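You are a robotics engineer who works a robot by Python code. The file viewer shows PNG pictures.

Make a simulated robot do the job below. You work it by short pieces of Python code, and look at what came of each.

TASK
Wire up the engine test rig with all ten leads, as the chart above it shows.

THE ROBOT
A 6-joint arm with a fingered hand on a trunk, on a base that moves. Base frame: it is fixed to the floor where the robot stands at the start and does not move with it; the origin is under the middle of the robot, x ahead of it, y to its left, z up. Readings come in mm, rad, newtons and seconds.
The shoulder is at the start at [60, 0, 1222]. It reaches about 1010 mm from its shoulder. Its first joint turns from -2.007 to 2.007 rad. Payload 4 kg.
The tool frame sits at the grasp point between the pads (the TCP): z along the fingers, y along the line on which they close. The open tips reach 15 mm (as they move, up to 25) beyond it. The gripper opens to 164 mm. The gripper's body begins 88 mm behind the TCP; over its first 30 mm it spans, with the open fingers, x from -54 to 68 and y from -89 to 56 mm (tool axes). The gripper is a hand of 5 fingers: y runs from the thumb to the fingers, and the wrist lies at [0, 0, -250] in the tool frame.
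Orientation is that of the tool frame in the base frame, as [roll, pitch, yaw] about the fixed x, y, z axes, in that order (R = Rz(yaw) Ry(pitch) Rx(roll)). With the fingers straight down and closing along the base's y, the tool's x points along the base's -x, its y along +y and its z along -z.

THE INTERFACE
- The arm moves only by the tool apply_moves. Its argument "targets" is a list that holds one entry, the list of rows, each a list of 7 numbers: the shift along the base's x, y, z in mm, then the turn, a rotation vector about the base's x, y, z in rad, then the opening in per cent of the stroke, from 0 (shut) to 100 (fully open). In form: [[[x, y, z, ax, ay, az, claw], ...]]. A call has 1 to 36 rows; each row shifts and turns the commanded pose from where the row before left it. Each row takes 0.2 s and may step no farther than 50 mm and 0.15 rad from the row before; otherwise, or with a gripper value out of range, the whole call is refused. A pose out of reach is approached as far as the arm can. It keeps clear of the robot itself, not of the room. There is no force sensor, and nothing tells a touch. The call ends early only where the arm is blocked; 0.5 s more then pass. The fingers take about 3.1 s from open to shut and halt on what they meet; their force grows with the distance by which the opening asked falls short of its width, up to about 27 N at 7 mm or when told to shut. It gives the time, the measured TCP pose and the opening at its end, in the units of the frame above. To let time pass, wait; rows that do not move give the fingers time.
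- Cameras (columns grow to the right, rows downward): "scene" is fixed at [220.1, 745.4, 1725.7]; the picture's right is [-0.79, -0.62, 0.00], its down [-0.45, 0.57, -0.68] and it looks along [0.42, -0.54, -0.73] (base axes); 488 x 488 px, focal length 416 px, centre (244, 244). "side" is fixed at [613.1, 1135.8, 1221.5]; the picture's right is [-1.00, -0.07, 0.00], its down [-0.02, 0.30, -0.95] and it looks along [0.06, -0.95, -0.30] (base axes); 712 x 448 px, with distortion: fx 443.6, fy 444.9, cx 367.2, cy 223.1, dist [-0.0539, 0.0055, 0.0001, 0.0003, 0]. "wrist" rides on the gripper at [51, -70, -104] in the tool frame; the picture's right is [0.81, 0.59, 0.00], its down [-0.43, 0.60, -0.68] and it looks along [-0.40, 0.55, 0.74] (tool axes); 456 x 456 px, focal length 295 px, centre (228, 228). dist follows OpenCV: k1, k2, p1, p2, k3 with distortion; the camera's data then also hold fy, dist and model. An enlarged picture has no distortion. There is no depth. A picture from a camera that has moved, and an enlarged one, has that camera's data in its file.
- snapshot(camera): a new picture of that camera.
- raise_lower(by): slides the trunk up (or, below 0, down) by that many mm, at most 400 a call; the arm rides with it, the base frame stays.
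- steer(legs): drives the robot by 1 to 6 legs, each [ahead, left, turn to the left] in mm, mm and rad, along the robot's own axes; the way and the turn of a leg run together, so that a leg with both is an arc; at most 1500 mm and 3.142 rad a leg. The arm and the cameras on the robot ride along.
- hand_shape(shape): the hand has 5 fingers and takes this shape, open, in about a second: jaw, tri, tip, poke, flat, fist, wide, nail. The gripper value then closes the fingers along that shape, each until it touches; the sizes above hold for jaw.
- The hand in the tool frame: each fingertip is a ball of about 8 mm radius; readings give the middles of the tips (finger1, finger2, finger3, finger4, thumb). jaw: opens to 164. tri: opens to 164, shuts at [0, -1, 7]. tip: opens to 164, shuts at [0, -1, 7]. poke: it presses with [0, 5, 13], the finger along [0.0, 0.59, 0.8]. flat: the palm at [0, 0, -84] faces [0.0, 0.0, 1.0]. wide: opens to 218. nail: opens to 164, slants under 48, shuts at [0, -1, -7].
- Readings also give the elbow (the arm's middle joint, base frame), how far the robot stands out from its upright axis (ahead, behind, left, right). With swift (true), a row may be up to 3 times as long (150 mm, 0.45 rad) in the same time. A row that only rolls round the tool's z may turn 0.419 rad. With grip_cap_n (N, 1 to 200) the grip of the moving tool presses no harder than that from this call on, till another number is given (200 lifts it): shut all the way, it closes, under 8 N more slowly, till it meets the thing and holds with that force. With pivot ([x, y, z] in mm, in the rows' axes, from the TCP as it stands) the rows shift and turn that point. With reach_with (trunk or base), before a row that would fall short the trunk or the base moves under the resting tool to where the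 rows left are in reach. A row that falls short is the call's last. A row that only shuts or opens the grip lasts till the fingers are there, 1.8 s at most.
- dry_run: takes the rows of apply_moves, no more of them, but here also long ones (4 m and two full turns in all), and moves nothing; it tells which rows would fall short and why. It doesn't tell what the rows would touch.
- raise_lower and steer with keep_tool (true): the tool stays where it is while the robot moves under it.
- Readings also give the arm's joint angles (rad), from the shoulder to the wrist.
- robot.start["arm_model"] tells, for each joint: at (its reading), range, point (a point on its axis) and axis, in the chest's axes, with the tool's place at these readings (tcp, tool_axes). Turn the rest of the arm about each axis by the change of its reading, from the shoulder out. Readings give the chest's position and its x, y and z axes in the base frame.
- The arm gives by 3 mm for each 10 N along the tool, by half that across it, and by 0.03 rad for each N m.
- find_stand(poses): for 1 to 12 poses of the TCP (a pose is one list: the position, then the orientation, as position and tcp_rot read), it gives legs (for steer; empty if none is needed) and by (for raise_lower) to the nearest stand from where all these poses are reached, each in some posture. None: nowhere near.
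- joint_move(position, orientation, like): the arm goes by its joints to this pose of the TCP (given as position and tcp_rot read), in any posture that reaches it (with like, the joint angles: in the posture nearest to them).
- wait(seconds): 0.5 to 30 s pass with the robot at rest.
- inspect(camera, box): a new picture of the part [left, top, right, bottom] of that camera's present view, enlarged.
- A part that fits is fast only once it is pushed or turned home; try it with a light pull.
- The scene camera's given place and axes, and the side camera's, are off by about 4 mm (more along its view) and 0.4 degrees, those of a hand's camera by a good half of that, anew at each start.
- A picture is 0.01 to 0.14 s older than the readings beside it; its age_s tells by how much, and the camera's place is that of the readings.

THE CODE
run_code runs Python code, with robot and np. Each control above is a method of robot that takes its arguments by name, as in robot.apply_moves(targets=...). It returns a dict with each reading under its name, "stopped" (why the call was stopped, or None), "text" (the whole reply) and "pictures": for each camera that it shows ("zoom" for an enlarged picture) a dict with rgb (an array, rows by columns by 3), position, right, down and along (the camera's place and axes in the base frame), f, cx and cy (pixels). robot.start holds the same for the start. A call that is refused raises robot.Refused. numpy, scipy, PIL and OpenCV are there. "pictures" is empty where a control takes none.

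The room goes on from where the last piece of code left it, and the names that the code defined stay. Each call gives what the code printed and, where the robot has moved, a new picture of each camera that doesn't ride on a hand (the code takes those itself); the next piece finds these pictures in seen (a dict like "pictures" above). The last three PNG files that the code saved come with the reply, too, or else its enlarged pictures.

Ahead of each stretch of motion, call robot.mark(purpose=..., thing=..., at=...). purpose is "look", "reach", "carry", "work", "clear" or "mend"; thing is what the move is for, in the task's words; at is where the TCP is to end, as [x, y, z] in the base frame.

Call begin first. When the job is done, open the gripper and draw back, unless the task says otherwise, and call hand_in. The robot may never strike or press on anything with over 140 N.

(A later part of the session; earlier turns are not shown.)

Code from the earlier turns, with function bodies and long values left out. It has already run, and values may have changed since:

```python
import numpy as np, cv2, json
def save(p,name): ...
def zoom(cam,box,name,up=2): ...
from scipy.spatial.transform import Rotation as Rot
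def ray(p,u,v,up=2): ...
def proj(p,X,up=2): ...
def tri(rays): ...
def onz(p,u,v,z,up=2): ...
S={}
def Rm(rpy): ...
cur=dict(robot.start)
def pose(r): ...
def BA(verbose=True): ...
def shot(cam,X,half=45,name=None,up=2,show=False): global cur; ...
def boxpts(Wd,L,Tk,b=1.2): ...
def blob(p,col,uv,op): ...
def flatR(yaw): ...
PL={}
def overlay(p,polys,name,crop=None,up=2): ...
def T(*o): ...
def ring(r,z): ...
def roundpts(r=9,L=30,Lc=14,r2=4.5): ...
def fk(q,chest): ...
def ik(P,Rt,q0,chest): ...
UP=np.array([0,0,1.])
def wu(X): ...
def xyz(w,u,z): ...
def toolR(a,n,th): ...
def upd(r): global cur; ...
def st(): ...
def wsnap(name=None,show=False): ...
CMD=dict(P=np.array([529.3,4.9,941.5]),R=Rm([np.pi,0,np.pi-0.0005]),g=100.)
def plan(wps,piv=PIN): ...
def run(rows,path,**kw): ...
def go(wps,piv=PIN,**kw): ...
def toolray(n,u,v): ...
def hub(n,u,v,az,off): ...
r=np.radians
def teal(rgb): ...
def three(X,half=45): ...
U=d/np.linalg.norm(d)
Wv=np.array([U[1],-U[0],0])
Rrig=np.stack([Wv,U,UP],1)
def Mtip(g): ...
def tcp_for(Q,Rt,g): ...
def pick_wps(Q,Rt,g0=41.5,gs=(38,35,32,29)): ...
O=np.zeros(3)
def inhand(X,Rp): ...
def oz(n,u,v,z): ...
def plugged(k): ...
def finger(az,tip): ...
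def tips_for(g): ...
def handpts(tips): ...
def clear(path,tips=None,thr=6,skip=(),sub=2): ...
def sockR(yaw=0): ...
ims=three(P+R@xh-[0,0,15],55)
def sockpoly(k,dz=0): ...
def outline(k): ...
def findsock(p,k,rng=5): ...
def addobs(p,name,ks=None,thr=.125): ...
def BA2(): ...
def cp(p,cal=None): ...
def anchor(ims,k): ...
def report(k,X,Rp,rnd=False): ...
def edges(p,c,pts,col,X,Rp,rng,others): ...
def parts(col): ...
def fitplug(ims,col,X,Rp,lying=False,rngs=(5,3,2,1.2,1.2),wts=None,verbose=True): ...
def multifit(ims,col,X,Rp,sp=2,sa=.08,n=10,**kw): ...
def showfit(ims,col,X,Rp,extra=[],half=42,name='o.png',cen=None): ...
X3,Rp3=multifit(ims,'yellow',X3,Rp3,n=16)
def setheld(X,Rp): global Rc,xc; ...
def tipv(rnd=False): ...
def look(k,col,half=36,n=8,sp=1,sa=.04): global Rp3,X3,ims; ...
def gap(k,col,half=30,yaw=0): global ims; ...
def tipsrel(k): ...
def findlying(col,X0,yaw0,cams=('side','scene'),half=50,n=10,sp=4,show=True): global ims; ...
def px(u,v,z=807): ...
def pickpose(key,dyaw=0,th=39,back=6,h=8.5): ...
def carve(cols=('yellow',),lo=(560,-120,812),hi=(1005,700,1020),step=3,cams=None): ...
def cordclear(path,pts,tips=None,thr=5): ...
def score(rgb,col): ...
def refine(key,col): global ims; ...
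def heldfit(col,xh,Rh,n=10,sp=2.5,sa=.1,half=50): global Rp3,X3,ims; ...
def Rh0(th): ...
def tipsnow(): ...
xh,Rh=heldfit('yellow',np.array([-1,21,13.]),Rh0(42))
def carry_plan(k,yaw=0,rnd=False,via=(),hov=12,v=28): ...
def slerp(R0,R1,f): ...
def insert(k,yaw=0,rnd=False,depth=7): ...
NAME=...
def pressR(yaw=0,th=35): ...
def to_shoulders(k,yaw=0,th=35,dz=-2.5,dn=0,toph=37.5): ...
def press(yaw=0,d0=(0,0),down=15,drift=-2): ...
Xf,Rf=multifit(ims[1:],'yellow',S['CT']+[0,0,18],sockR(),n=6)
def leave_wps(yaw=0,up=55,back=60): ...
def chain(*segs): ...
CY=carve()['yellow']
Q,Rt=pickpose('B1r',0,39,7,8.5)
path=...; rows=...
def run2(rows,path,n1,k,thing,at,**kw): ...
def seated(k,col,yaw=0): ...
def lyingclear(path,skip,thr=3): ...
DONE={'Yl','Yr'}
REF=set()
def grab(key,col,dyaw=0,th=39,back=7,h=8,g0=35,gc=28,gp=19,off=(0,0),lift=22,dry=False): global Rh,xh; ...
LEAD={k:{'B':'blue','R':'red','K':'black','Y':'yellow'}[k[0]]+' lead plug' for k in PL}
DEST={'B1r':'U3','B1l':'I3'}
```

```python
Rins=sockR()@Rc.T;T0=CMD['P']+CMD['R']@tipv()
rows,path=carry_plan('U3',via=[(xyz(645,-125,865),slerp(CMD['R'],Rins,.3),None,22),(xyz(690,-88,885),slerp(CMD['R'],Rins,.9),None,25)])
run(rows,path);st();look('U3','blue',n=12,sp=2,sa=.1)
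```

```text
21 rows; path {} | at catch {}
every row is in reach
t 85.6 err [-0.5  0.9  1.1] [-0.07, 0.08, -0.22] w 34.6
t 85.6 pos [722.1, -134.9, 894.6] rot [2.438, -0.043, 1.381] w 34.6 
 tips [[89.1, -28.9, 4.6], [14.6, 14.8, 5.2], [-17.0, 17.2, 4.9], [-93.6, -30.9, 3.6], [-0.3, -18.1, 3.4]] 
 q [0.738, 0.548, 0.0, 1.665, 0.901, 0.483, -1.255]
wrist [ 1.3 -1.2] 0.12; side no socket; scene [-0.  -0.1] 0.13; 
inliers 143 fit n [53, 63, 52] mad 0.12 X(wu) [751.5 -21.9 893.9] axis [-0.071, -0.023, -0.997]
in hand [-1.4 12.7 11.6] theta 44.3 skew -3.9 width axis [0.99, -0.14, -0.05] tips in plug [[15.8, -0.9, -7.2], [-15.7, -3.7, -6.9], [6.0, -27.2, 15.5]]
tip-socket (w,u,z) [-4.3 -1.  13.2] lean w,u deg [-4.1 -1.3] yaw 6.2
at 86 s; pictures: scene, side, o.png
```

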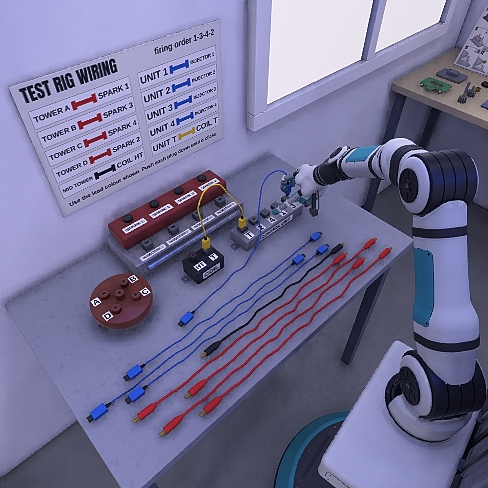

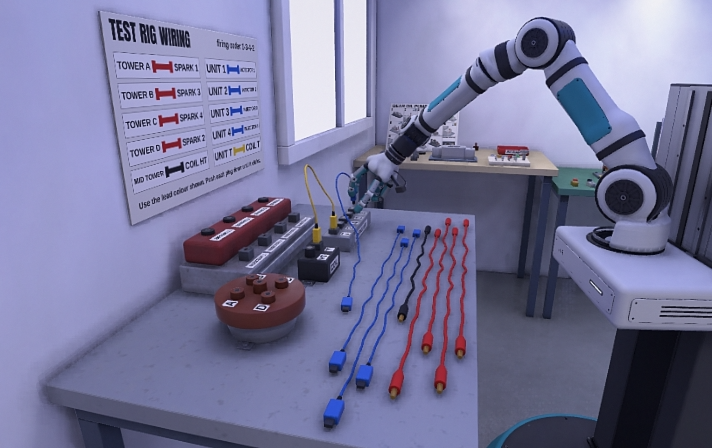

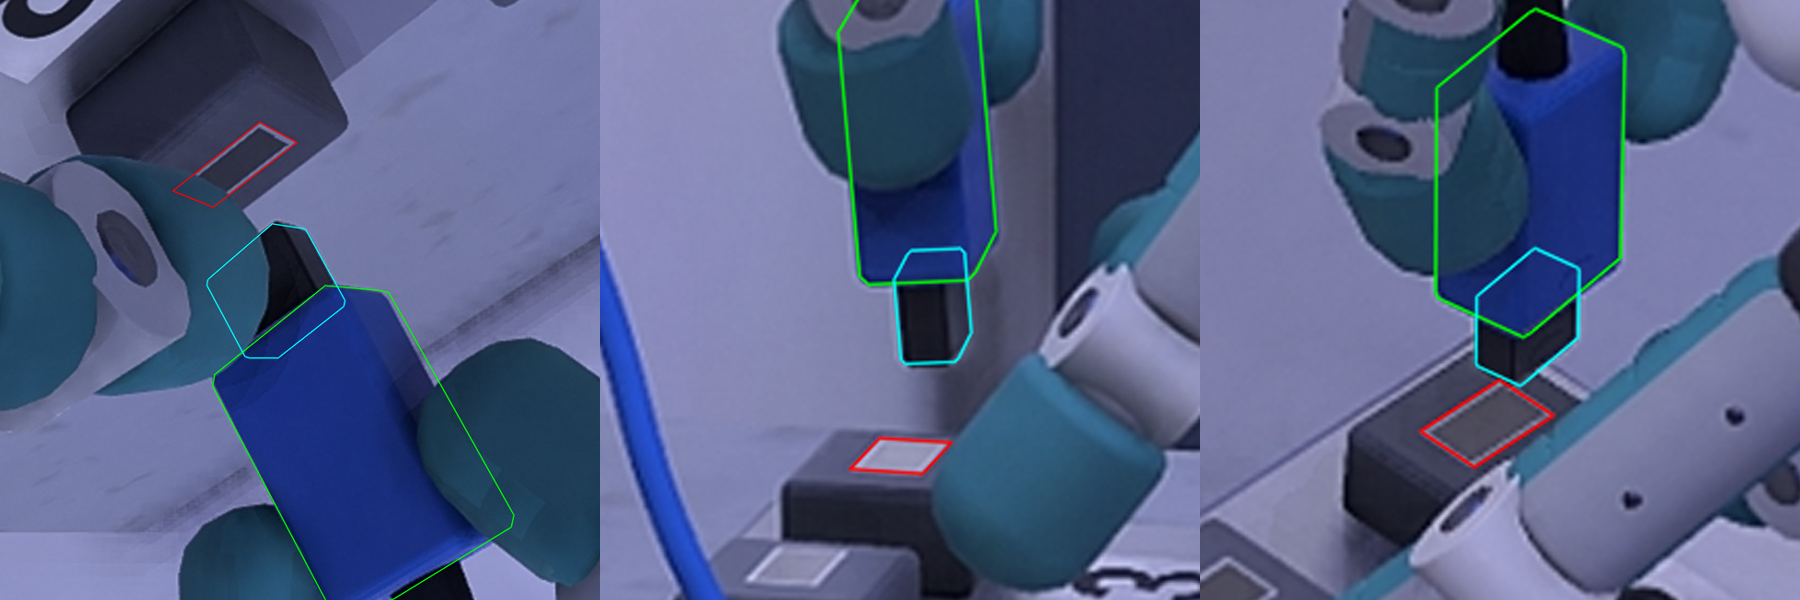

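```python
def insert(k,yaw=0,rnd=False,depth=8,dry=False):
    setheld(X3,Rp3)
    if rnd: Rins=Rot.from_rotvec(np.cross(Rp3[:,2],-UP)).as_matrix()@CMD['R']
    else: Rins=sockR(yaw+r(2))@Rc.T
    rows,path=plan([(S[k]+[0,0,5],Rins,None,4),(S[k]+[0,0,1.5],Rins,None,2),(S[k]-[0,0,depth],Rins,None,2.5)],tipv(rnd))
    print('clear',clear(path,cur['fingertips'],4))
    if dry: return
    robot.mark(purpose='work',thing='push plug into '+NAME[k],at=(S[k]-[0,0,11]-Rins@tipv(rnd)).round(0).tolist())
    run(rows,path)
insert('U3');look('U3','blue');tipsrel('U3')
```

```text
clear {'sU4/f1.7': (3.3, 8)}
t 87.8 err [-1.4  0.4  0.6] [0.22, -0.15, -0.19] w 33.4
wrist [-0.4 -1.4] 0.1; side [-0.4  0.2] 0.1; scene [-0.2 -0.2] 0.13; 
inliers 99 fit n [49, 39, 29] mad 0.16 X(wu) [754.2 -22.2 876.9] axis [-0.032, 0.035, -0.999]
in hand [-1.1 16.6  9.1] theta 46.6 skew -2.4 width axis [0.99, -0.13, -0.07] tips in plug [[16.0, -1.9, -2.0], [-14.6, -4.8, -1.8], [6.2, -26.5, 20.3]]
tip-socket (w,u,z) [-0.6  0.3 -3.9] lean w,u deg [-1.9  2. ] yaw 2.6
tips rel [[-25.9, 94.5, 1.2], [-2.2, 15.2, 25.8], [-3.8, -15.5, 24.5], [-46.4, -86.5, -13.0], [-27.1, 5.0, 3.9]]
at 88 s; pictures: scene, side, o.png
```

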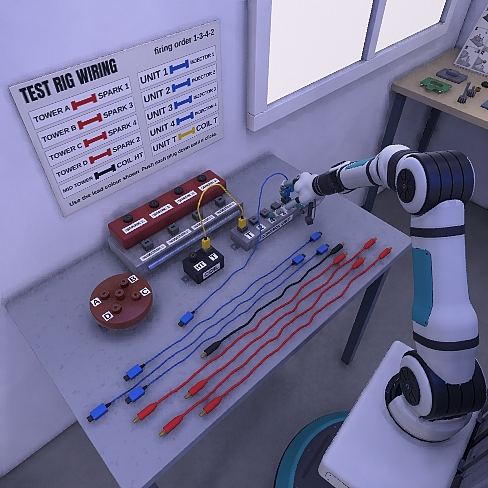

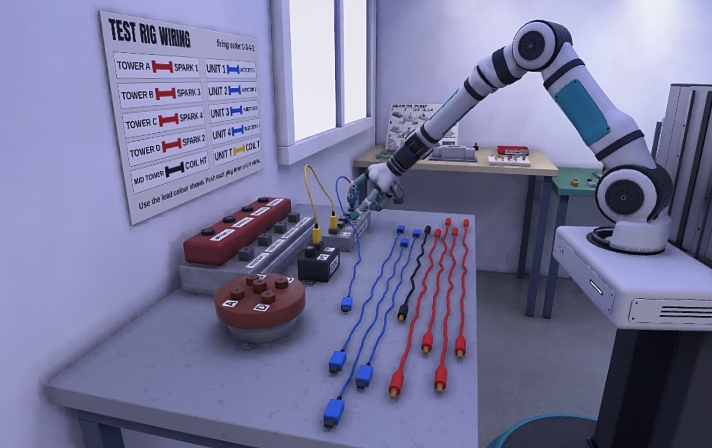

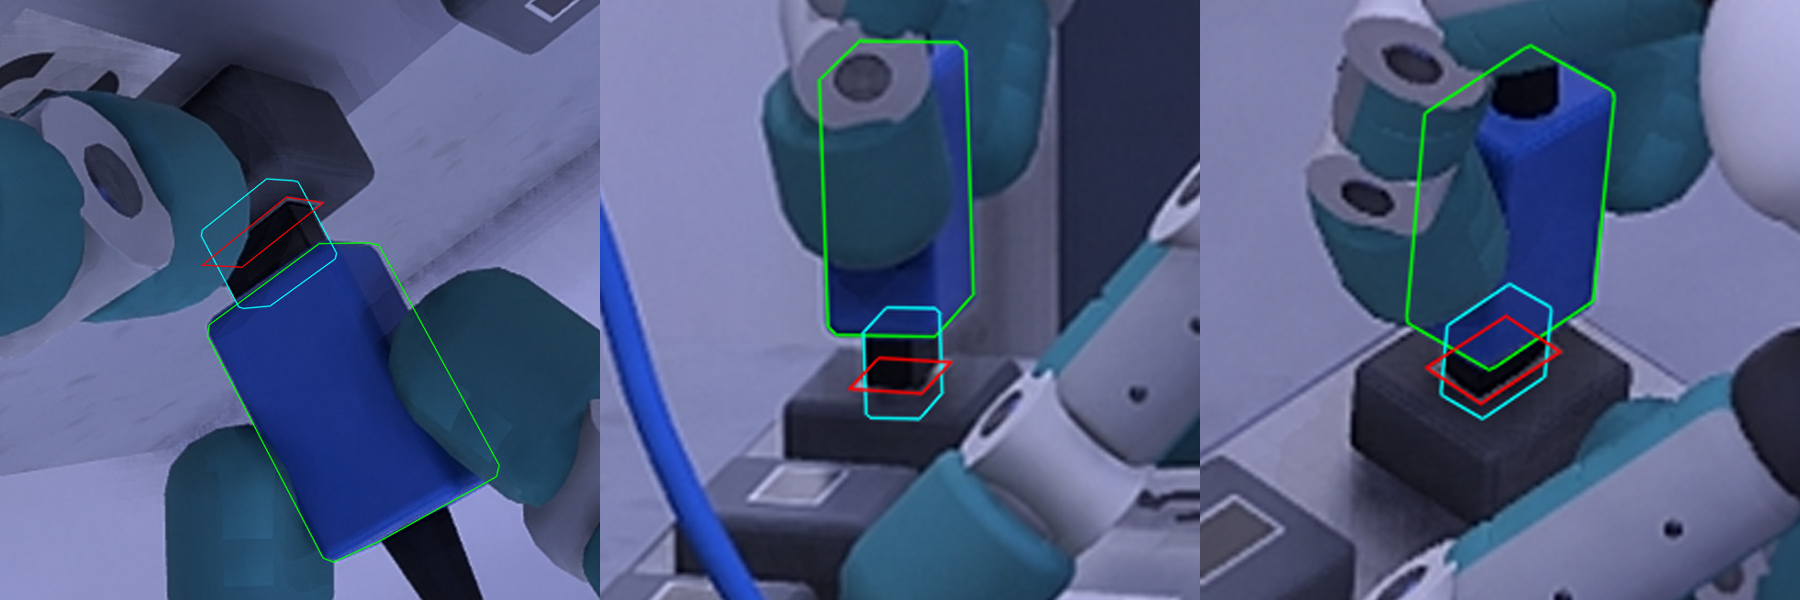

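```python
def to_shoulders(k,yaw=0,th=35,toph=38,go_=31):
    Rk=pressR(yaw,th);n=sockR(yaw)[:,1];top=S[k]+[0,0,toph];R0=CMD['R'];t=np.array(cur['fingertips']);M0=CMD['P']+R0@(t[1]+t[2])/2
    M0=np.array([*(0.5*M0[:2]+0.5*S[k][:2]),M0[2]]);R1=slerp(R0,Rk,.25);R2=slerp(R0,Rk,.55)
    return [(M0+[0,0,.5]-R1@np.array([0,21.5,6.5]),R1,24,10),(tcp_for(M0+[0,0,3],R2,go_),R2,go_,10),(tcp_for(top+[0,0,0],Rk,go_),Rk,go_,7),(tcp_for(top+[0,0,12],Rk,go_-2),Rk,go_-3,8),
      (tcp_for(top+[0,0,12],Rk,22),Rk,22,10),(tcp_for(top+[0,0,12],Rk,16),Rk,15,10),(tcp_for(top+[0,0,11]+.5*n,Rk,10),Rk,9,10)]
def shoulders(k,col,yaw=0,**kw):
    global Xf,Rf
    rows,path=plan(to_shoulders(k,yaw,**kw),O);print(clear(path,None,3))
    run(rows,path,grip_cap_n=8);tipsrel(k);standing(k,col,yaw)
def standing(k,col,yaw=0,h=21):
    global Xf,Rf,ims
    ims=three(S[k]+[0,0,18],50);anchor(ims,k)
    if 'shift' not in ims[0]: ims[0]['shift']=2.0*cp(ims[0])['down']
    Xf,Rf=multifit(ims,col,S[k]+[0,0,h],sockR(yaw),n=8,sp=1.5,sa=.06);report(k,Xf,Rf,col in('red','black'));showfit(ims,col,Xf,Rf,[sockpoly(k)],half=40,cen=S[k]+[0,0,20])
shoulders('U3','blue')
```

```text
{'unit/f5.7': (-3.4, 1)}
t 90.0 err [0.5 2.  1.6] [0.37, 0.13, -0.41] w 18.9
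tips rel [[-50.0, 115.3, 37.7], [1.9, 11.5, 51.5], [1.1, -7.7, 51.2], [-47.3, -107.2, 35.0], [-25.4, 1.7, 34.1]]
wrist [-0.6 -0.2] 0.15; side [-0.4  0.2] 0.1; scene no socket; 
inliers 160 fit n [62, 87, 41] mad 0.17 X(wu) [752.2 -22.2 875.5] axis [0.06, 0.001, -0.998]
tip-socket (w,u,z) [-0.1 -0.6 -5.3] lean w,u deg [3.4 0. ] yaw 3.8
at 90 s; pictures: scene, side, o.png
```

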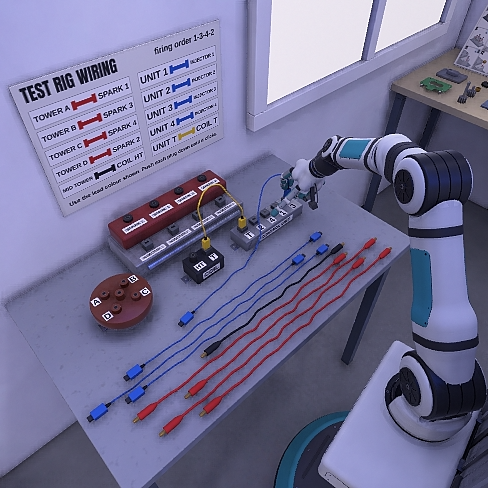

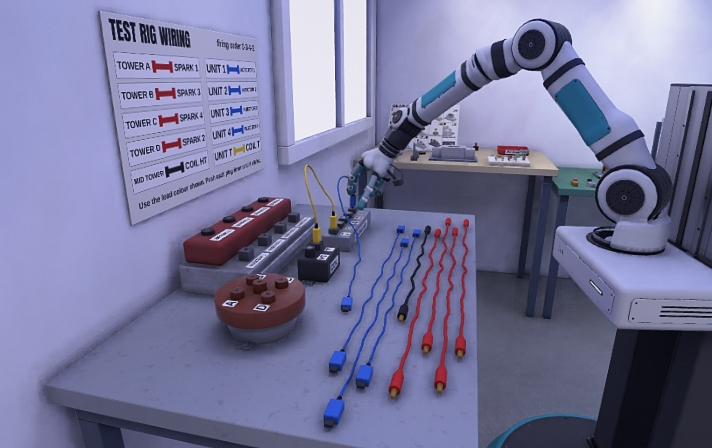

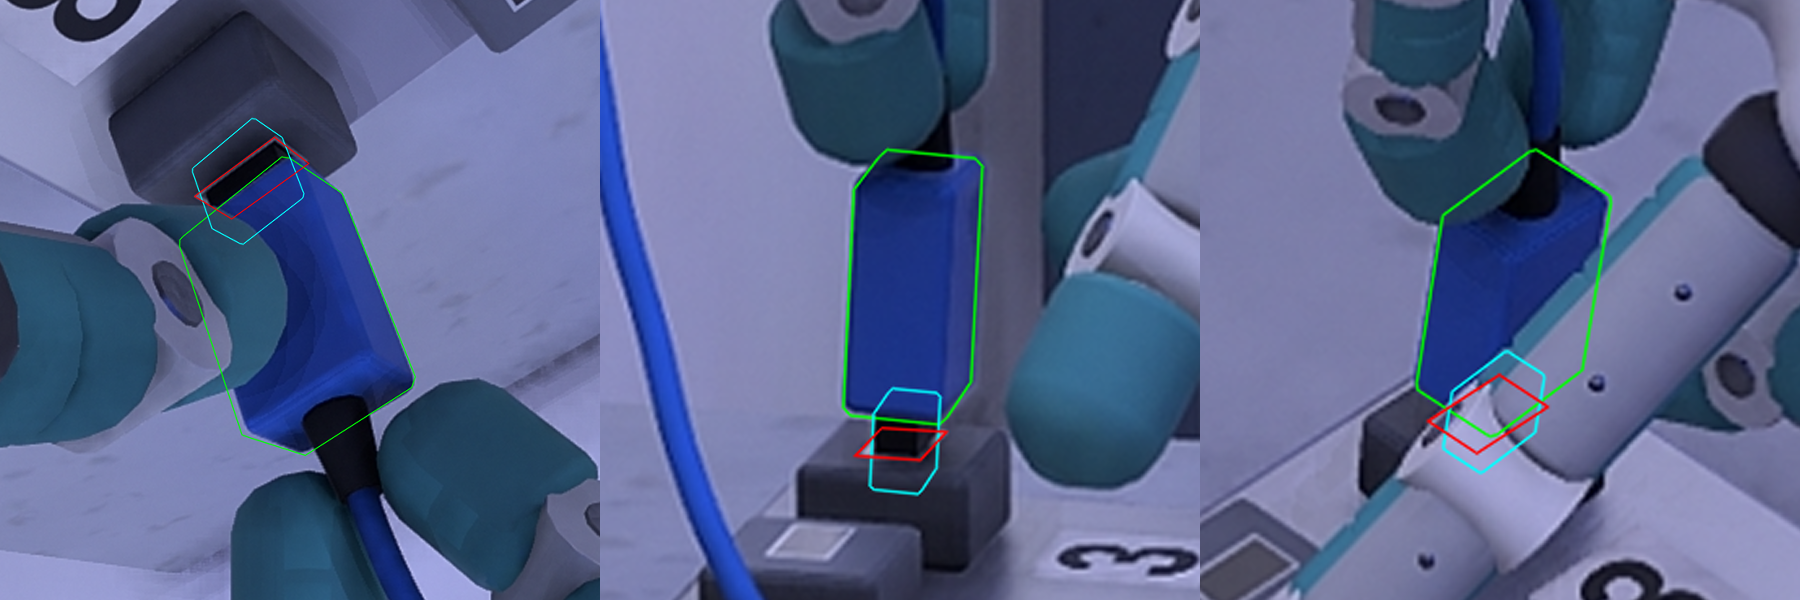

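```python
def tipmid(k):
    P,R=pose(cur);t=np.array(cur['fingertips']);return wu(P+R@(t[1]+t[2])/2)-wu(S[k])
def press_home(k,col,yaw=0,zend=33.5,drift=-2,aim=1.0):
    n=sockR(yaw)[:,1];m=tipmid(k);d=aim*n-(m[0]*Wv+m[1]*U);d*=.7
    press(yaw,(d@Wv,d@U),m[2]-zend,drift);tipsrel(k);standing(k,col,yaw,17)
press_home('U3','blue')
```

```text
t 92.4 err [-0.6 -0.4 11.1] [0.17, -0.77, -0.36] w 18.7
tips rel [[-44.3, 97.4, 23.0], [-1.2, 8.0, 44.1], [-4.2, -10.5, 42.7], [-44.6, -101.0, 20.4], [-26.5, -1.8, 29.6]]
wrist no socket; side no socket; scene no socket; 
inliers 157 fit n [43, 78, 45] mad 0.08 X(wu) [753.2 -22.9 870.3] axis [0.04, 0.044, -0.998]
tip-socket (w,u,z) [  0.4  -0.1 -10.4] lean w,u deg [2.3 2.5] yaw 3.5
at 92 s; pictures: scene, side, o.png
```

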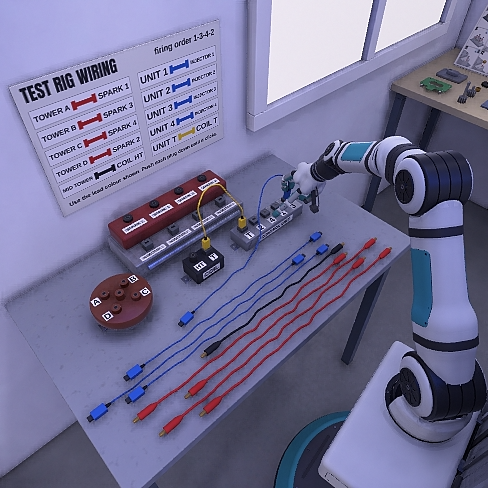

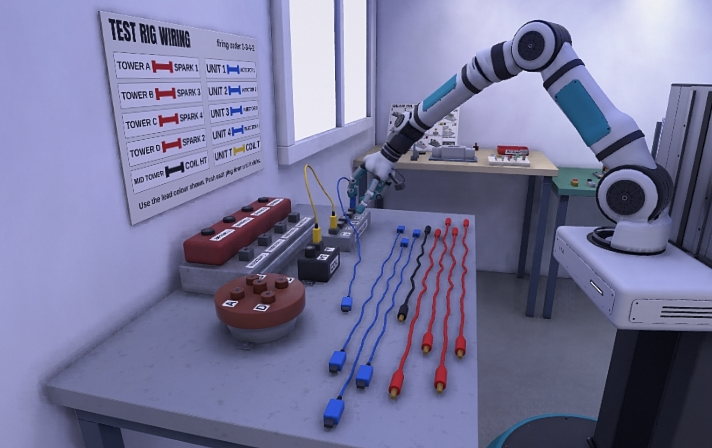

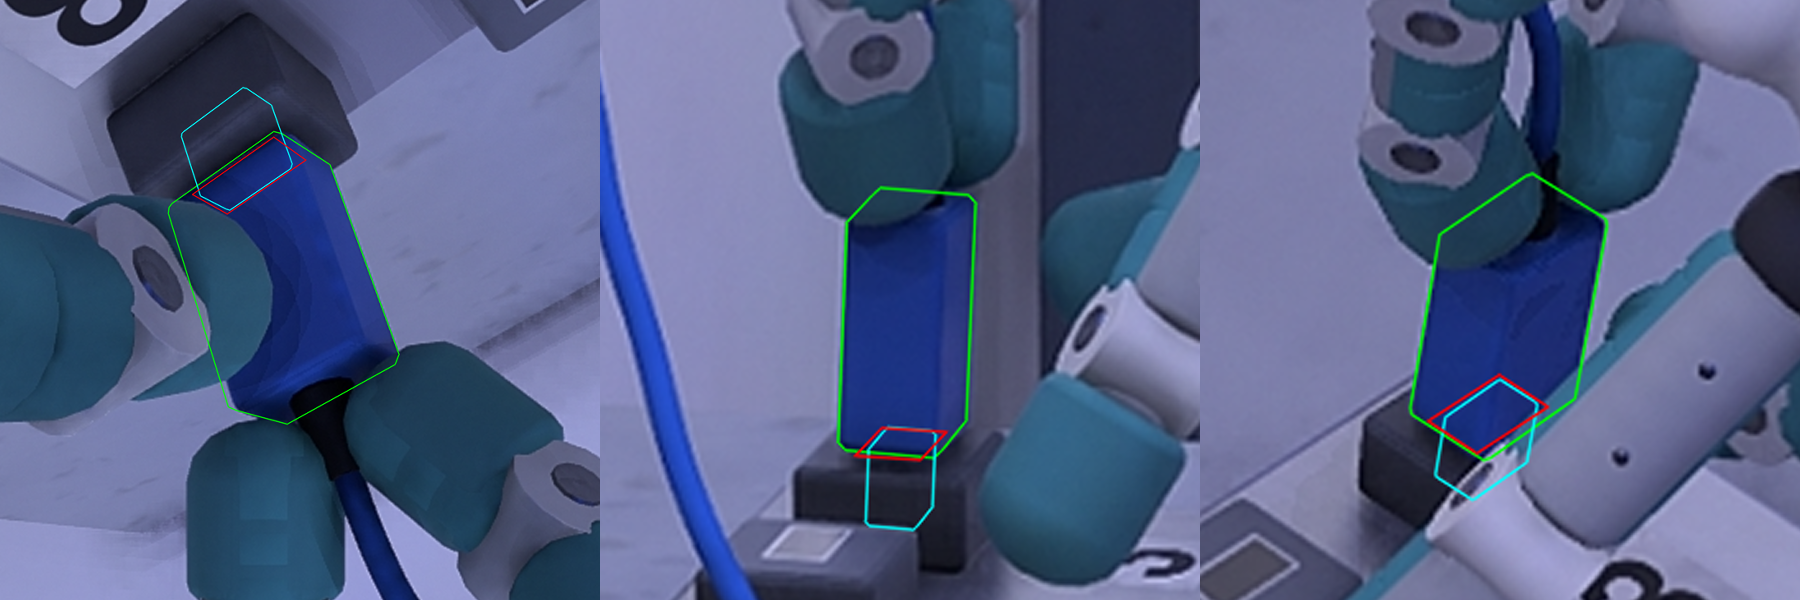

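```python
plugged('U3')
PL['B1l']=findlying('blue',px(186,318),1.45,half=60);print(np.degrees(PL['B1l'][1]))
def goto_plan(key,k,yaw=0,dyaw=0,th=39,back=7,via=(),g=36,up=55,bk=60,f=None):
    global GO
    Q,Rt=pickpose(key,dyaw,th,back,8);a=flatR(PL[key][1])[:,2];lw=leave_wps(yaw,up,bk)
    fs=f or [(i+1)/(len(via)+1.2) for i in range(len(via))]
    rows,path=chain((lw,O),([(v,slerp(CMD['R'],Rt,ff),g,38) for v,ff in zip(via,fs)]+[(Q+[0,0,70]-20*a,Rt,g,36),(Q+[0,0,32],Rt,g,22)],Mtip(g)))
    n1=len(plan(lw,O)[0]);d=robot.dry_run(targets=[rows[:36]])['text']
    print(len(rows),clear(path[n1-2:],None,10),'| pick',clear([(tcp_for(Q,Rt,gg),Rt,gg) for gg in(35,28)],None,6,skip=('table',)),lyingclear([(tcp_for(Q,Rt,gg),Rt,gg) for gg in(35,28)],[key]),d.split('\n')[0] if d.startswith('every') else d)
    GO=(rows,path,n1,k,LEAD[key],tcp_for(Q,Rt,28));return path
path=goto_plan('B1l','U3',via=[xyz(600,180,950)],f=[.4])
C=carve(('yellow','blue'),lo=(620,-80,822),hi=(860,480,1050));print(cordclear(path[6:],np.vstack(list(C.values()))))
```

```text
inliers 188 fit n [79, 114] mad 0.2 X(wu) [637.2 474.5 805.7] axis [-0.162, 0.987, 0.021]
90.27682024411055
25 {} | pick {'dist/f1.7': (-13.2, 1)} {} every row is in reach
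{'f1': (1.1, 1, 'f1.4', [629.0, 91.0, 963.0]), 'f2': (-4.8, 6, 'f2.6', [629.0, 172.0, 969.0]), 'f3': (-5.0, 3, 'f3.7', [653.0, 40.0, 948.0]), 'palm': (-16.6, 18, 'palm', [641.0, 379.0, 906.0]), 'neck': (-22.3, 18, 'neck', [647.0, 370.0, 972.0]), 'f5': (-5.2, 15, 'f5.2', [629.0, 433.0, 996.0]), 'wrist': (-7.0, 18, 'wrist', [620.0, 277.0, 1011.0])}
at 92 s; pictures: scene, side, o.png
```

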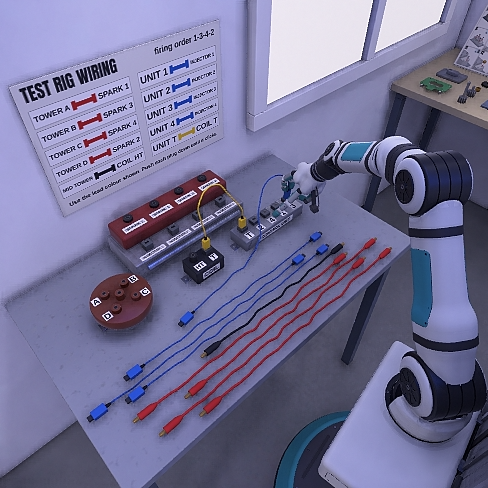

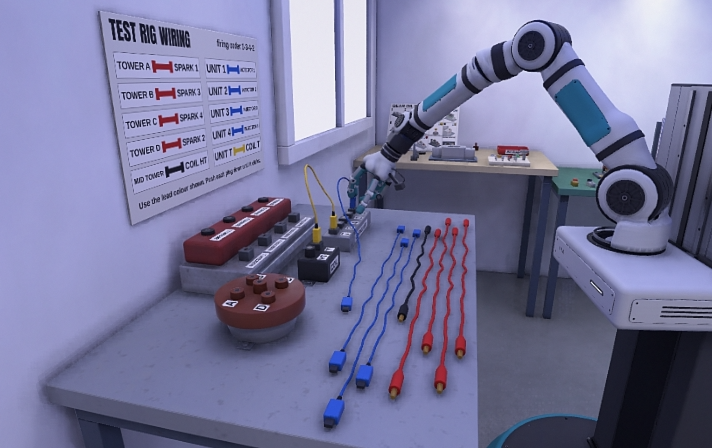

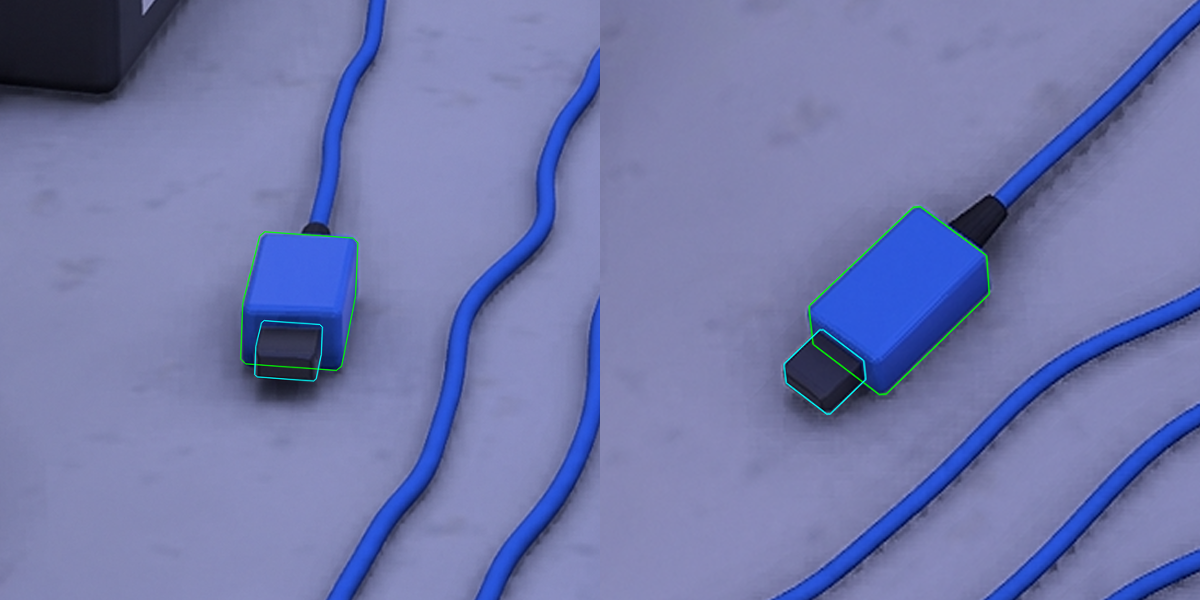

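```python
def pickopts(key,ths=(36,39),dys=(0,-5,-8,-11),back=7):
    for th_ in ths:
        for dy in dys:
            Q,Rt=pickpose(key,dy,th_,back,8);pp=[(tcp_for(Q,Rt,g),Rt,g) for g in(35,28)]
            t=np.array([[90,-30,4.5],[16.5,16,5],[-16.5,16,5],[-90,-30,4.5],[0,-18,3]])
            print(th_,dy,clear(pp,None,7,skip=('table',),sub=1),clear(pp[1:],t,7,skip=('table',)),lyingclear(pp,[key]))
pickopts('B1l')
```

```text
36 0 {'dist/f1.7': (-11.9, 1)} {'dist/f1.7': (-9.1, 0)} {}
36 -5 {'dist/f1.7': (-8.2, 0)} {'dist/f1.7': (-4.4, 0)} {}
36 -8 {'dist/f1.7': (-4.1, 0)} {'dist/f1.7': (-1.0, 0)} {}
36 -11 {'dist/f1.7': (1.2, 0)} {'dist/f1.7': (2.6, 0)} {}
39 0 {'dist/f1.7': (-13.2, 1)} {'dist/f1.7': (-10.8, 0)} {}
39 -5 {'dist/f1.7': (-9.7, 1)} {'dist/f1.7': (-6.4, 0)} {}
39 -8 {'dist/f1.7': (-7.3, 0)} {'dist/f1.7': (-3.1, 0)} {}
39 -11 {'dist/f1.7': (-2.0, 0)} {'dist/f1.7': (0.4, 0)} {}
at 92 s; pictures: none, as the robot has not moved
```

```python
path=goto_plan('B1l','U3',dyaw=-13,th=36,back=8,via=[xyz(590,180,945)],f=[.4])
run2(*GO);refine('B1l','blue');seated('U3','blue');pickopts('B1l',(36,),(-11,-13),8)
```

```text
26 {} | pick {'dist/f1.7': (5.9, 0)} {} every row is in reach
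t 94.3 err [-2.5  1.1  0.2] [0.34, -0.04, -0.36] w 53.6
t 99.2 err [-0.4  0.1  1.2] [-0.13, 0.44, -0.28] w 60.0
inliers 81 fit n [85] mad 0.15 X(wu) [636.3 476.5 805.6] axis [-0.162, 0.987, 0.002]
  wrist only [636.3 476.5 805.6] 90.3
inliers 224 fit n [85, 81, 89] mad 0.21 X(wu) [636.7 476.  806.4] axis [-0.164, 0.986, 0.022]
  moved [-0.5  1.5  0.7] 90.4
inliers 73 fit n [39, 38] mad 0.06 X(wu) [753.8 -22.6 869.8] axis [0.003, 0.115, -0.993]
U3 tip-socket (w,u,z) [ -0.    2.  -10.7] lean w,u deg [0.2 6.6] yaw 5.4
36 -11 {'dist/f1.7': (0.5, 0)} {'dist/f1.7': (2.1, 0)} {}
36 -13 {'dist/f1.7': (4.2, 0)} {'dist/f1.7': (4.7, 0)} {}
at 99 s; pictures: scene, side, o.png
```

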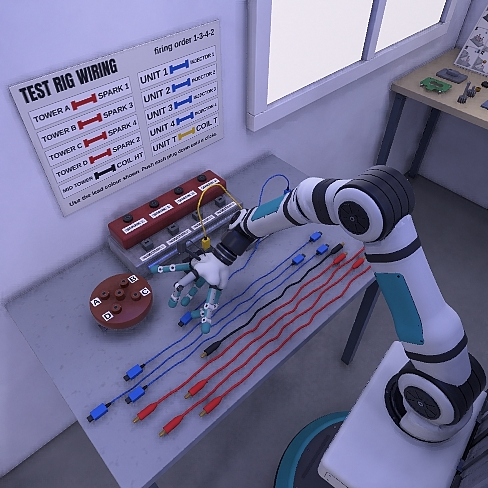

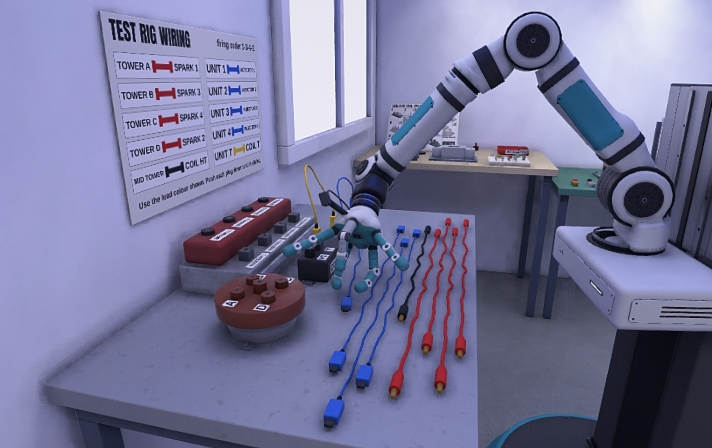

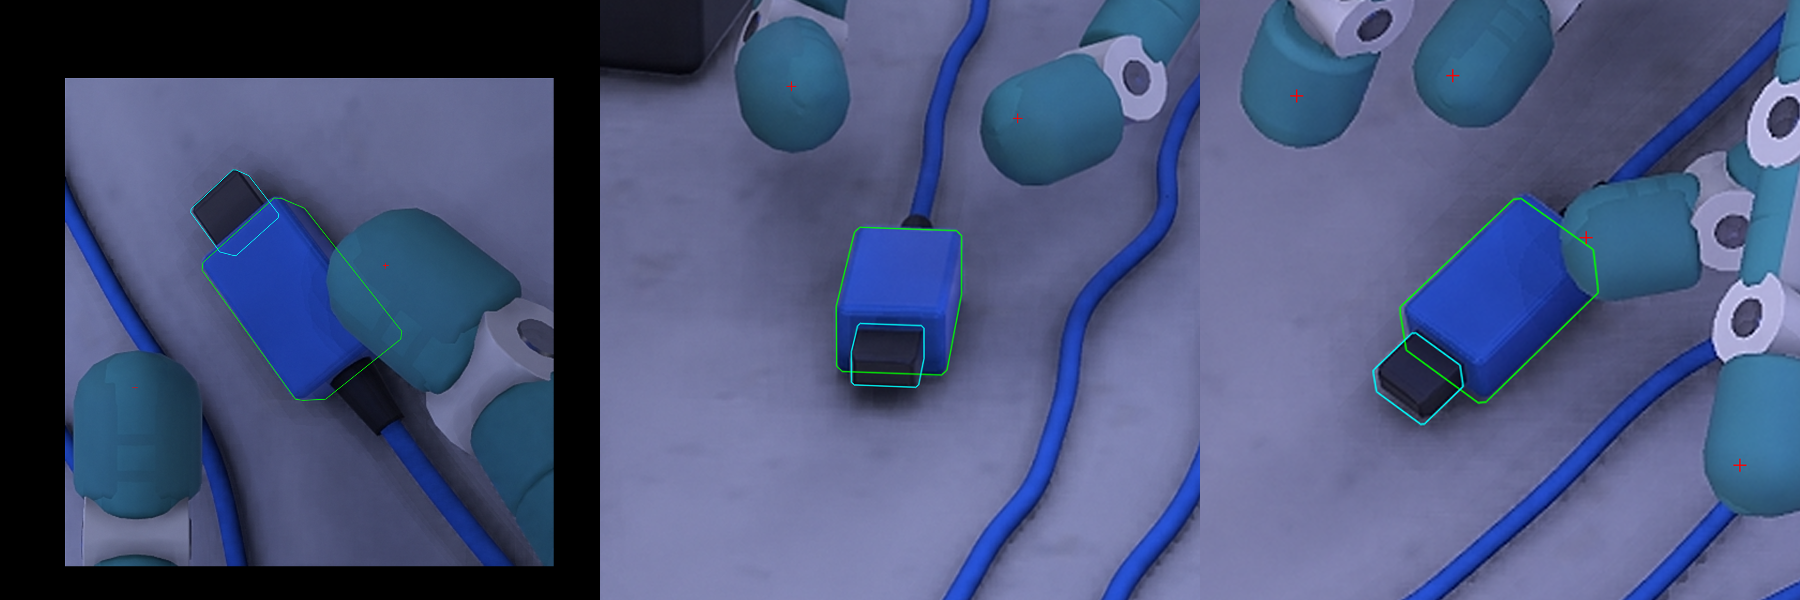

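```python
def grab(key,col,dyaw=0,th=39,back=7,h=8,g0=35,gc=28,gp=19,off=(0,0),lift=22,dry=False,nudge=0,roll=0):
    global xh,Rh
    Q,Rt=pickpose(key,dyaw,th,back,h);e=pose(cur)[0]-CMD['P'];Q=Q-[e[0],e[1],0]+off[0]*Wv+off[1]*U
    if roll: Rt=Rot.from_rotvec(flatR(PL[key][1]+r(dyaw))[:,2]*r(roll)).as_matrix()@Rt
    Q1=Q+nudge*Rt[:,0]
    wps=[(tcp_for(Q+[0,0,14],Rt,g0),Rt,g0,14),(tcp_for(Q+[0,0,2.5],Rt,g0),Rt,g0,7),(tcp_for(Q1+[0,0,.7],Rt,g0-3),Rt,g0-3,4),(tcp_for(Q1,Rt,gc+1),Rt,gc+1,7),(tcp_for(Q1,Rt,gc-1),Rt,gc-2,7),(tcp_for(Q1,Rt,gc-2),Rt,gp+3,7),(None,None,gp,7)]
    rows,path=plan(wps,O);print('clear',clear(path,None,3,skip=('table',)),lyingclear(path[:6],[key]))
    if dry: return
    robot.mark(purpose='reach',thing=LEAD[key],at=path[-1][0].round(0).tolist())
    run(rows,path,grip_cap_n=8)
    robot.mark(purpose='carry',thing=LEAD[key]+' to '+NAME[DEST[key]],at=(S[DEST[key]]+[0,0,20]).round(0).tolist())
    P0=CMD['P'].copy();go([(P0+[0,0,4],None,None,4),(P0+[0,0,lift],None,None,10)],O);print(cur['fingertips']);DONE.add(key)
    xh,Rh=heldfit(col,np.array([0,17,14.]),Rh0(th-2),n=10);setheld(X3,Rp3)
grab('B1l','blue',dyaw=-12.5,th=36,back=6.5,nudge=-7)
```

```text
clear {'dist/f1.7': (2.3, 3)} {}
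t 103.9 err [-2.3  0.6  1.3] [-0.13, 0.44, -0.41] w 30.9
t 105.1 err [-1.  -0.1  0.9] [-0.13, 0.44, -0.41] w 31.6
[[112.2, -36.4, -11.5], [16.1, 20.7, 7.3], [-16.2, 22.3, 8.1], [-113.1, -36.0, -10.8], [-0.2, -22.8, 7.0]]
inliers 150 fit n [71, 41, 78] mad 0.12 X(wu) [628.8 478.9 826.8] axis [-0.076, 0.997, -0.025]
in hand [-1.7 21.  16.8] theta 34.8 skew -7.8 width axis [0.95, -0.31, -0.06] tips in plug [[17.5, -0.6, -10.0], [-13.7, -8.1, -5.8], [15.5, -38.7, 16.6]]
at 105 s; pictures: scene, side, o.png
```

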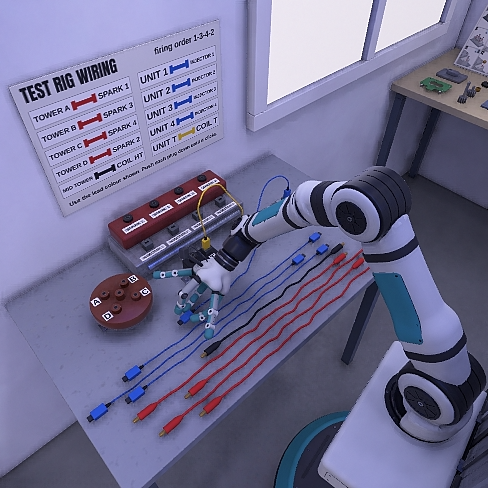

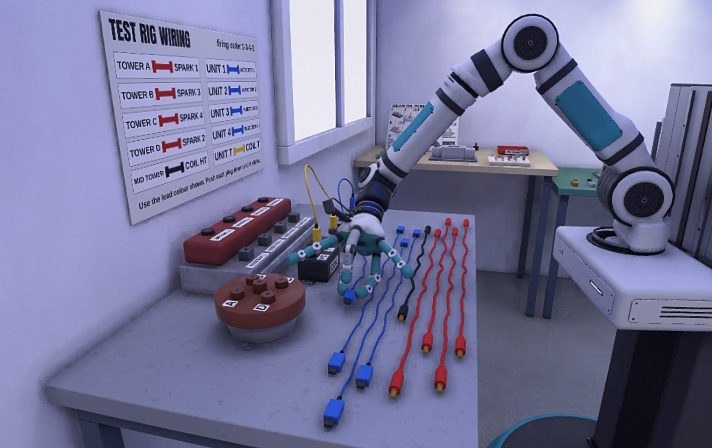

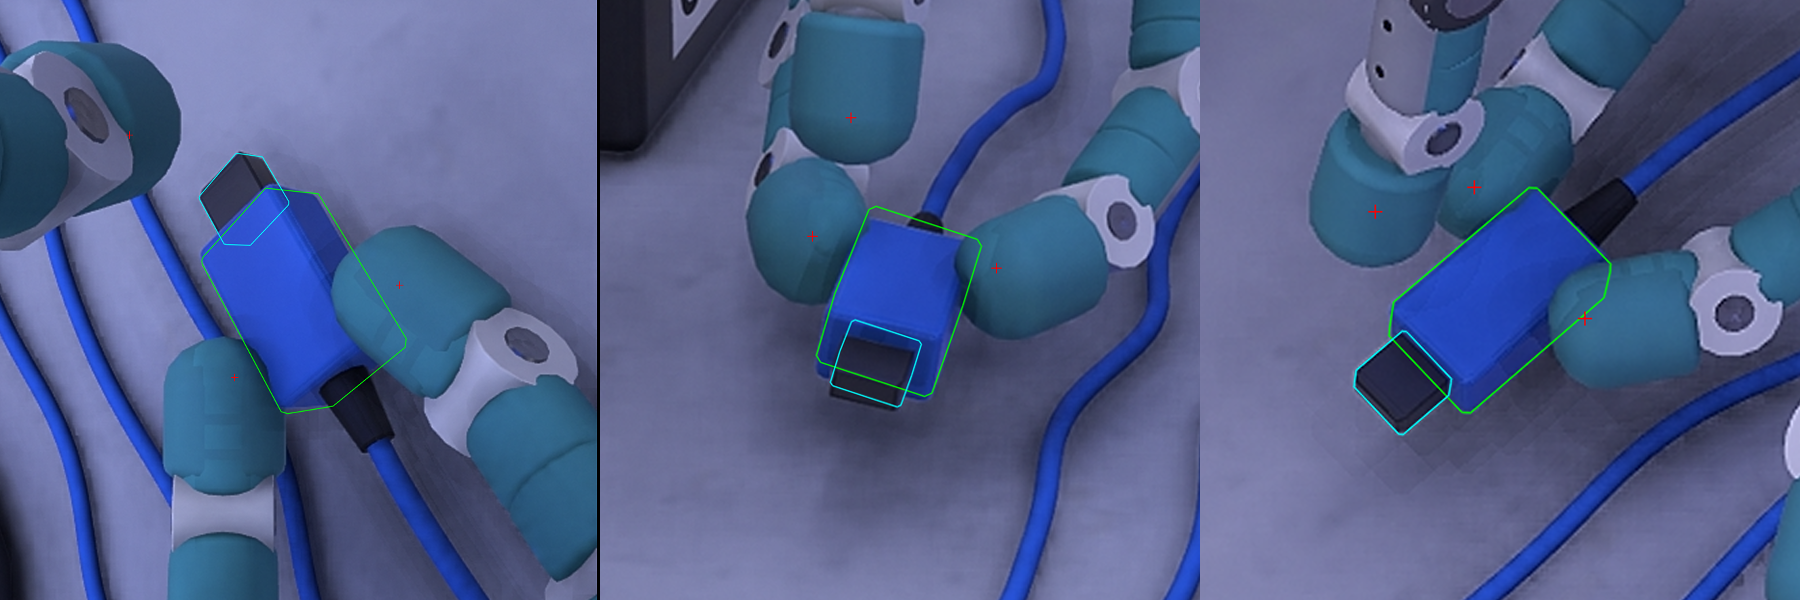

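```python
CY=carve(('yellow',),lo=(680,120,900),hi=(900,360,1080),step=2.5,cams=[shot('scene',xyz(780,240,950),150),shot('side',xyz(780,240,950),130)])['yellow'];w_=CY@Rrig
for z in range(905,1060,15):
    for m in(w_[:,1]<240,w_[:,1]>=240):
        m=m&(np.abs(w_[:,2]-z)<4)
        print(w_[m].mean(0).round(0) if m.any() else None,end=' ')
    print()
```

```text
[819. 147. 905.] [741. 326. 904.] 
[818. 156. 920.] [717. 330. 920.] 
[794. 170. 935.] [707. 340. 935.] 
[799. 177. 950.] [758. 312. 950.] 
[801. 185. 965.] [762. 311. 965.] 
[800. 195. 980.] [739. 326. 980.] 
[799. 205. 995.] [751. 321. 995.] 
[ 800.  220. 1010.] [ 763.  312. 1010.] 
[ 793.  235. 1024.] [ 782.  276. 1025.] 
None [ 769.  297. 1038.] 
None None
at 105 s; pictures: 300_zoom.png, 301_zoom.png
```

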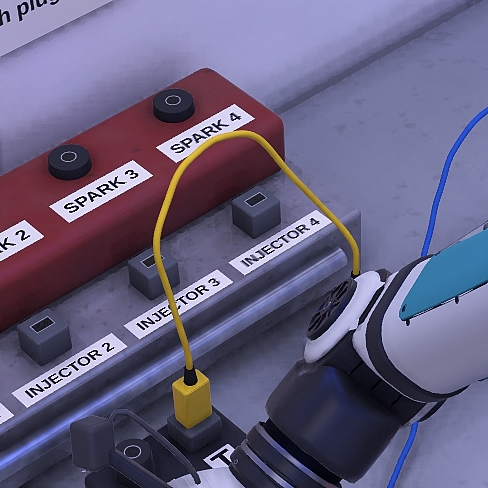

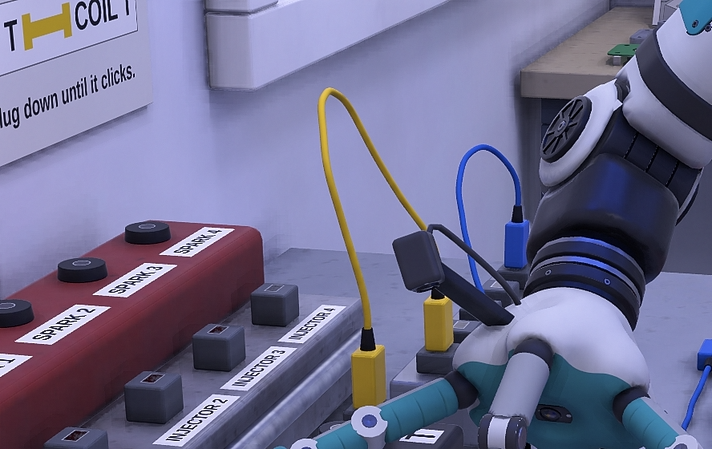

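```python
Rh=slerp(Rh,Rh0(35),.3);P,R=pose(cur);setheld(X3,R@Rh)
Rins=sockR()@Rc.T;T0=CMD['P']+CMD['R']@tipv();R0=CMD['R']
via=[(T0+[0,0,50]-25*U,slerp(R0,Rins,.15),None,30),(xyz(640,270,1030),slerp(R0,Rins,.8),None,40),(xyz(720,185,1105),Rins,None,40),(xyz(850,185,1105),Rins,None,40),(xyz(912,215,1060),Rins,None,35),(xyz(912,245,985),Rins,None,30)]
def carry_plan(k,yaw=0,rnd=False,via=(),hov=12,v=28,pre=-18,Rins=None):
    Rins=sockR(yaw)@Rc.T if Rins is None else Rins;n=np.cos(yaw)*Wv+np.sin(yaw)*U
    wps=list(via)+[(S[k]+[0,0,hov+26]+pre*n,Rins,None,v),(S[k]+[0,0,hov],Rins,None,12)]
    rows,path=plan(wps,tipv(rnd));t=np.array(cur['fingertips'])
    print(len(rows),'rows; path',clear(path,t,8),'| at catch',clear([(S[k]-[0,0,7]-Rins@tipv(rnd),Rins,0)],t,6))
    d=robot.dry_run(targets=[rows[:36]])['text'];print(d.split('\n')[0] if d.startswith('every') else d);return rows,path
rows,path=carry_plan('I3',via=via,pre=10)
```

```text
33 rows; path {} | at catch {}
every row is in reach
at 105 s; pictures: scene, side
```

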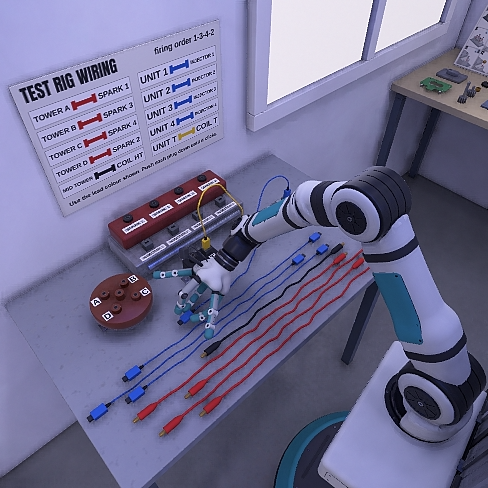

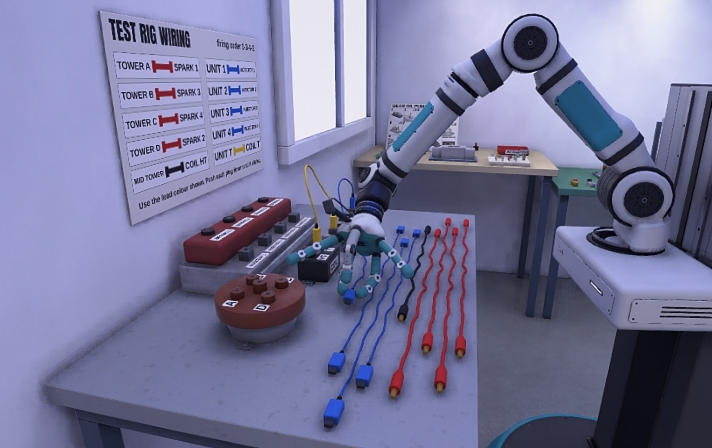

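```python
n=17;run(rows[:n],path[:n]);print(cur['fingertips'],wu(CMD['P']+CMD['R']@tipv()))
xh,Rh=heldfit('blue',xc,Rc,n=8,sp=1.5,sa=.08)
```

```text
t 109.0 err [-0.8  0.1  0. ] [0.11, -0.15, -0.25] w 30.3
[[112.2, -36.4, -11.5], [10.4, 11.0, 3.5], [-10.8, 26.5, 8.2], [-113.1, -36.0, -10.8], [-0.2, -22.8, 7.0]] [ 720.  185. 1105.]
inliers 32 fit n [28, 20, 0] mad 0.23 X(wu) [ 715.6  188.3 1129. ] axis [-0.237, -0.489, -0.839]
in hand [-0.4 15.1 16.2] theta 44.7 skew -36.9 width axis [0.75, -0.15, 0.65] tips in plug [[0.5, -12.8, -11.4], [-14.6, 8.1, -4.7], [-0.2, -35.6, 16.0]]
at 111 s; pictures: scene, side, o.png
```

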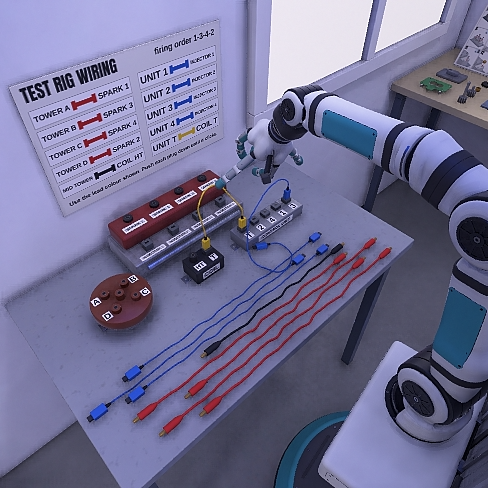

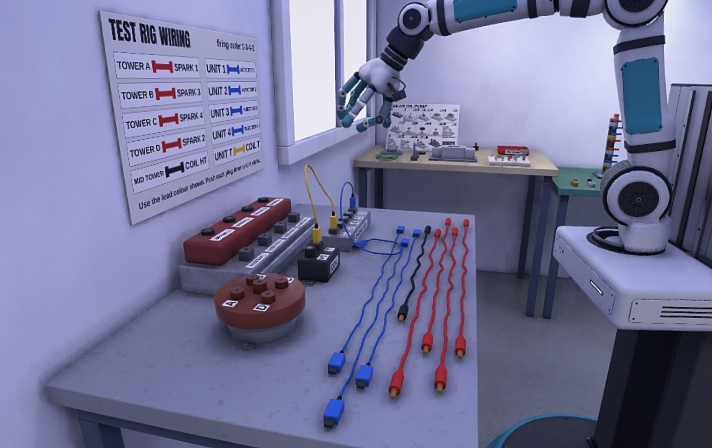

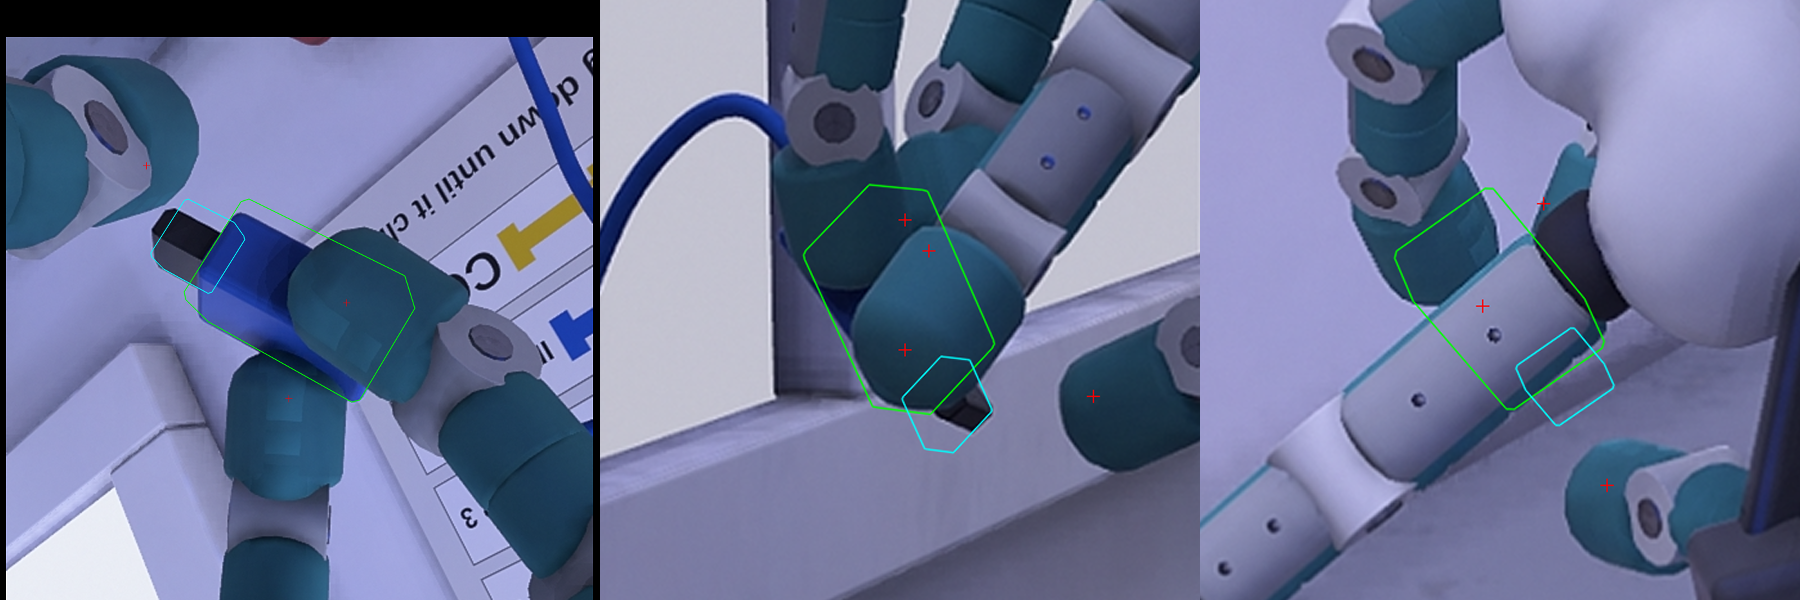

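```python
shot('scene',xyz(680,100,830),150,'s6',show=True);shot('side',xyz(680,100,840),90,'d6',show=True);wsnap('w',True)
```

```text
at 111 s; pictures: s6.png, d6.png, w.png
```

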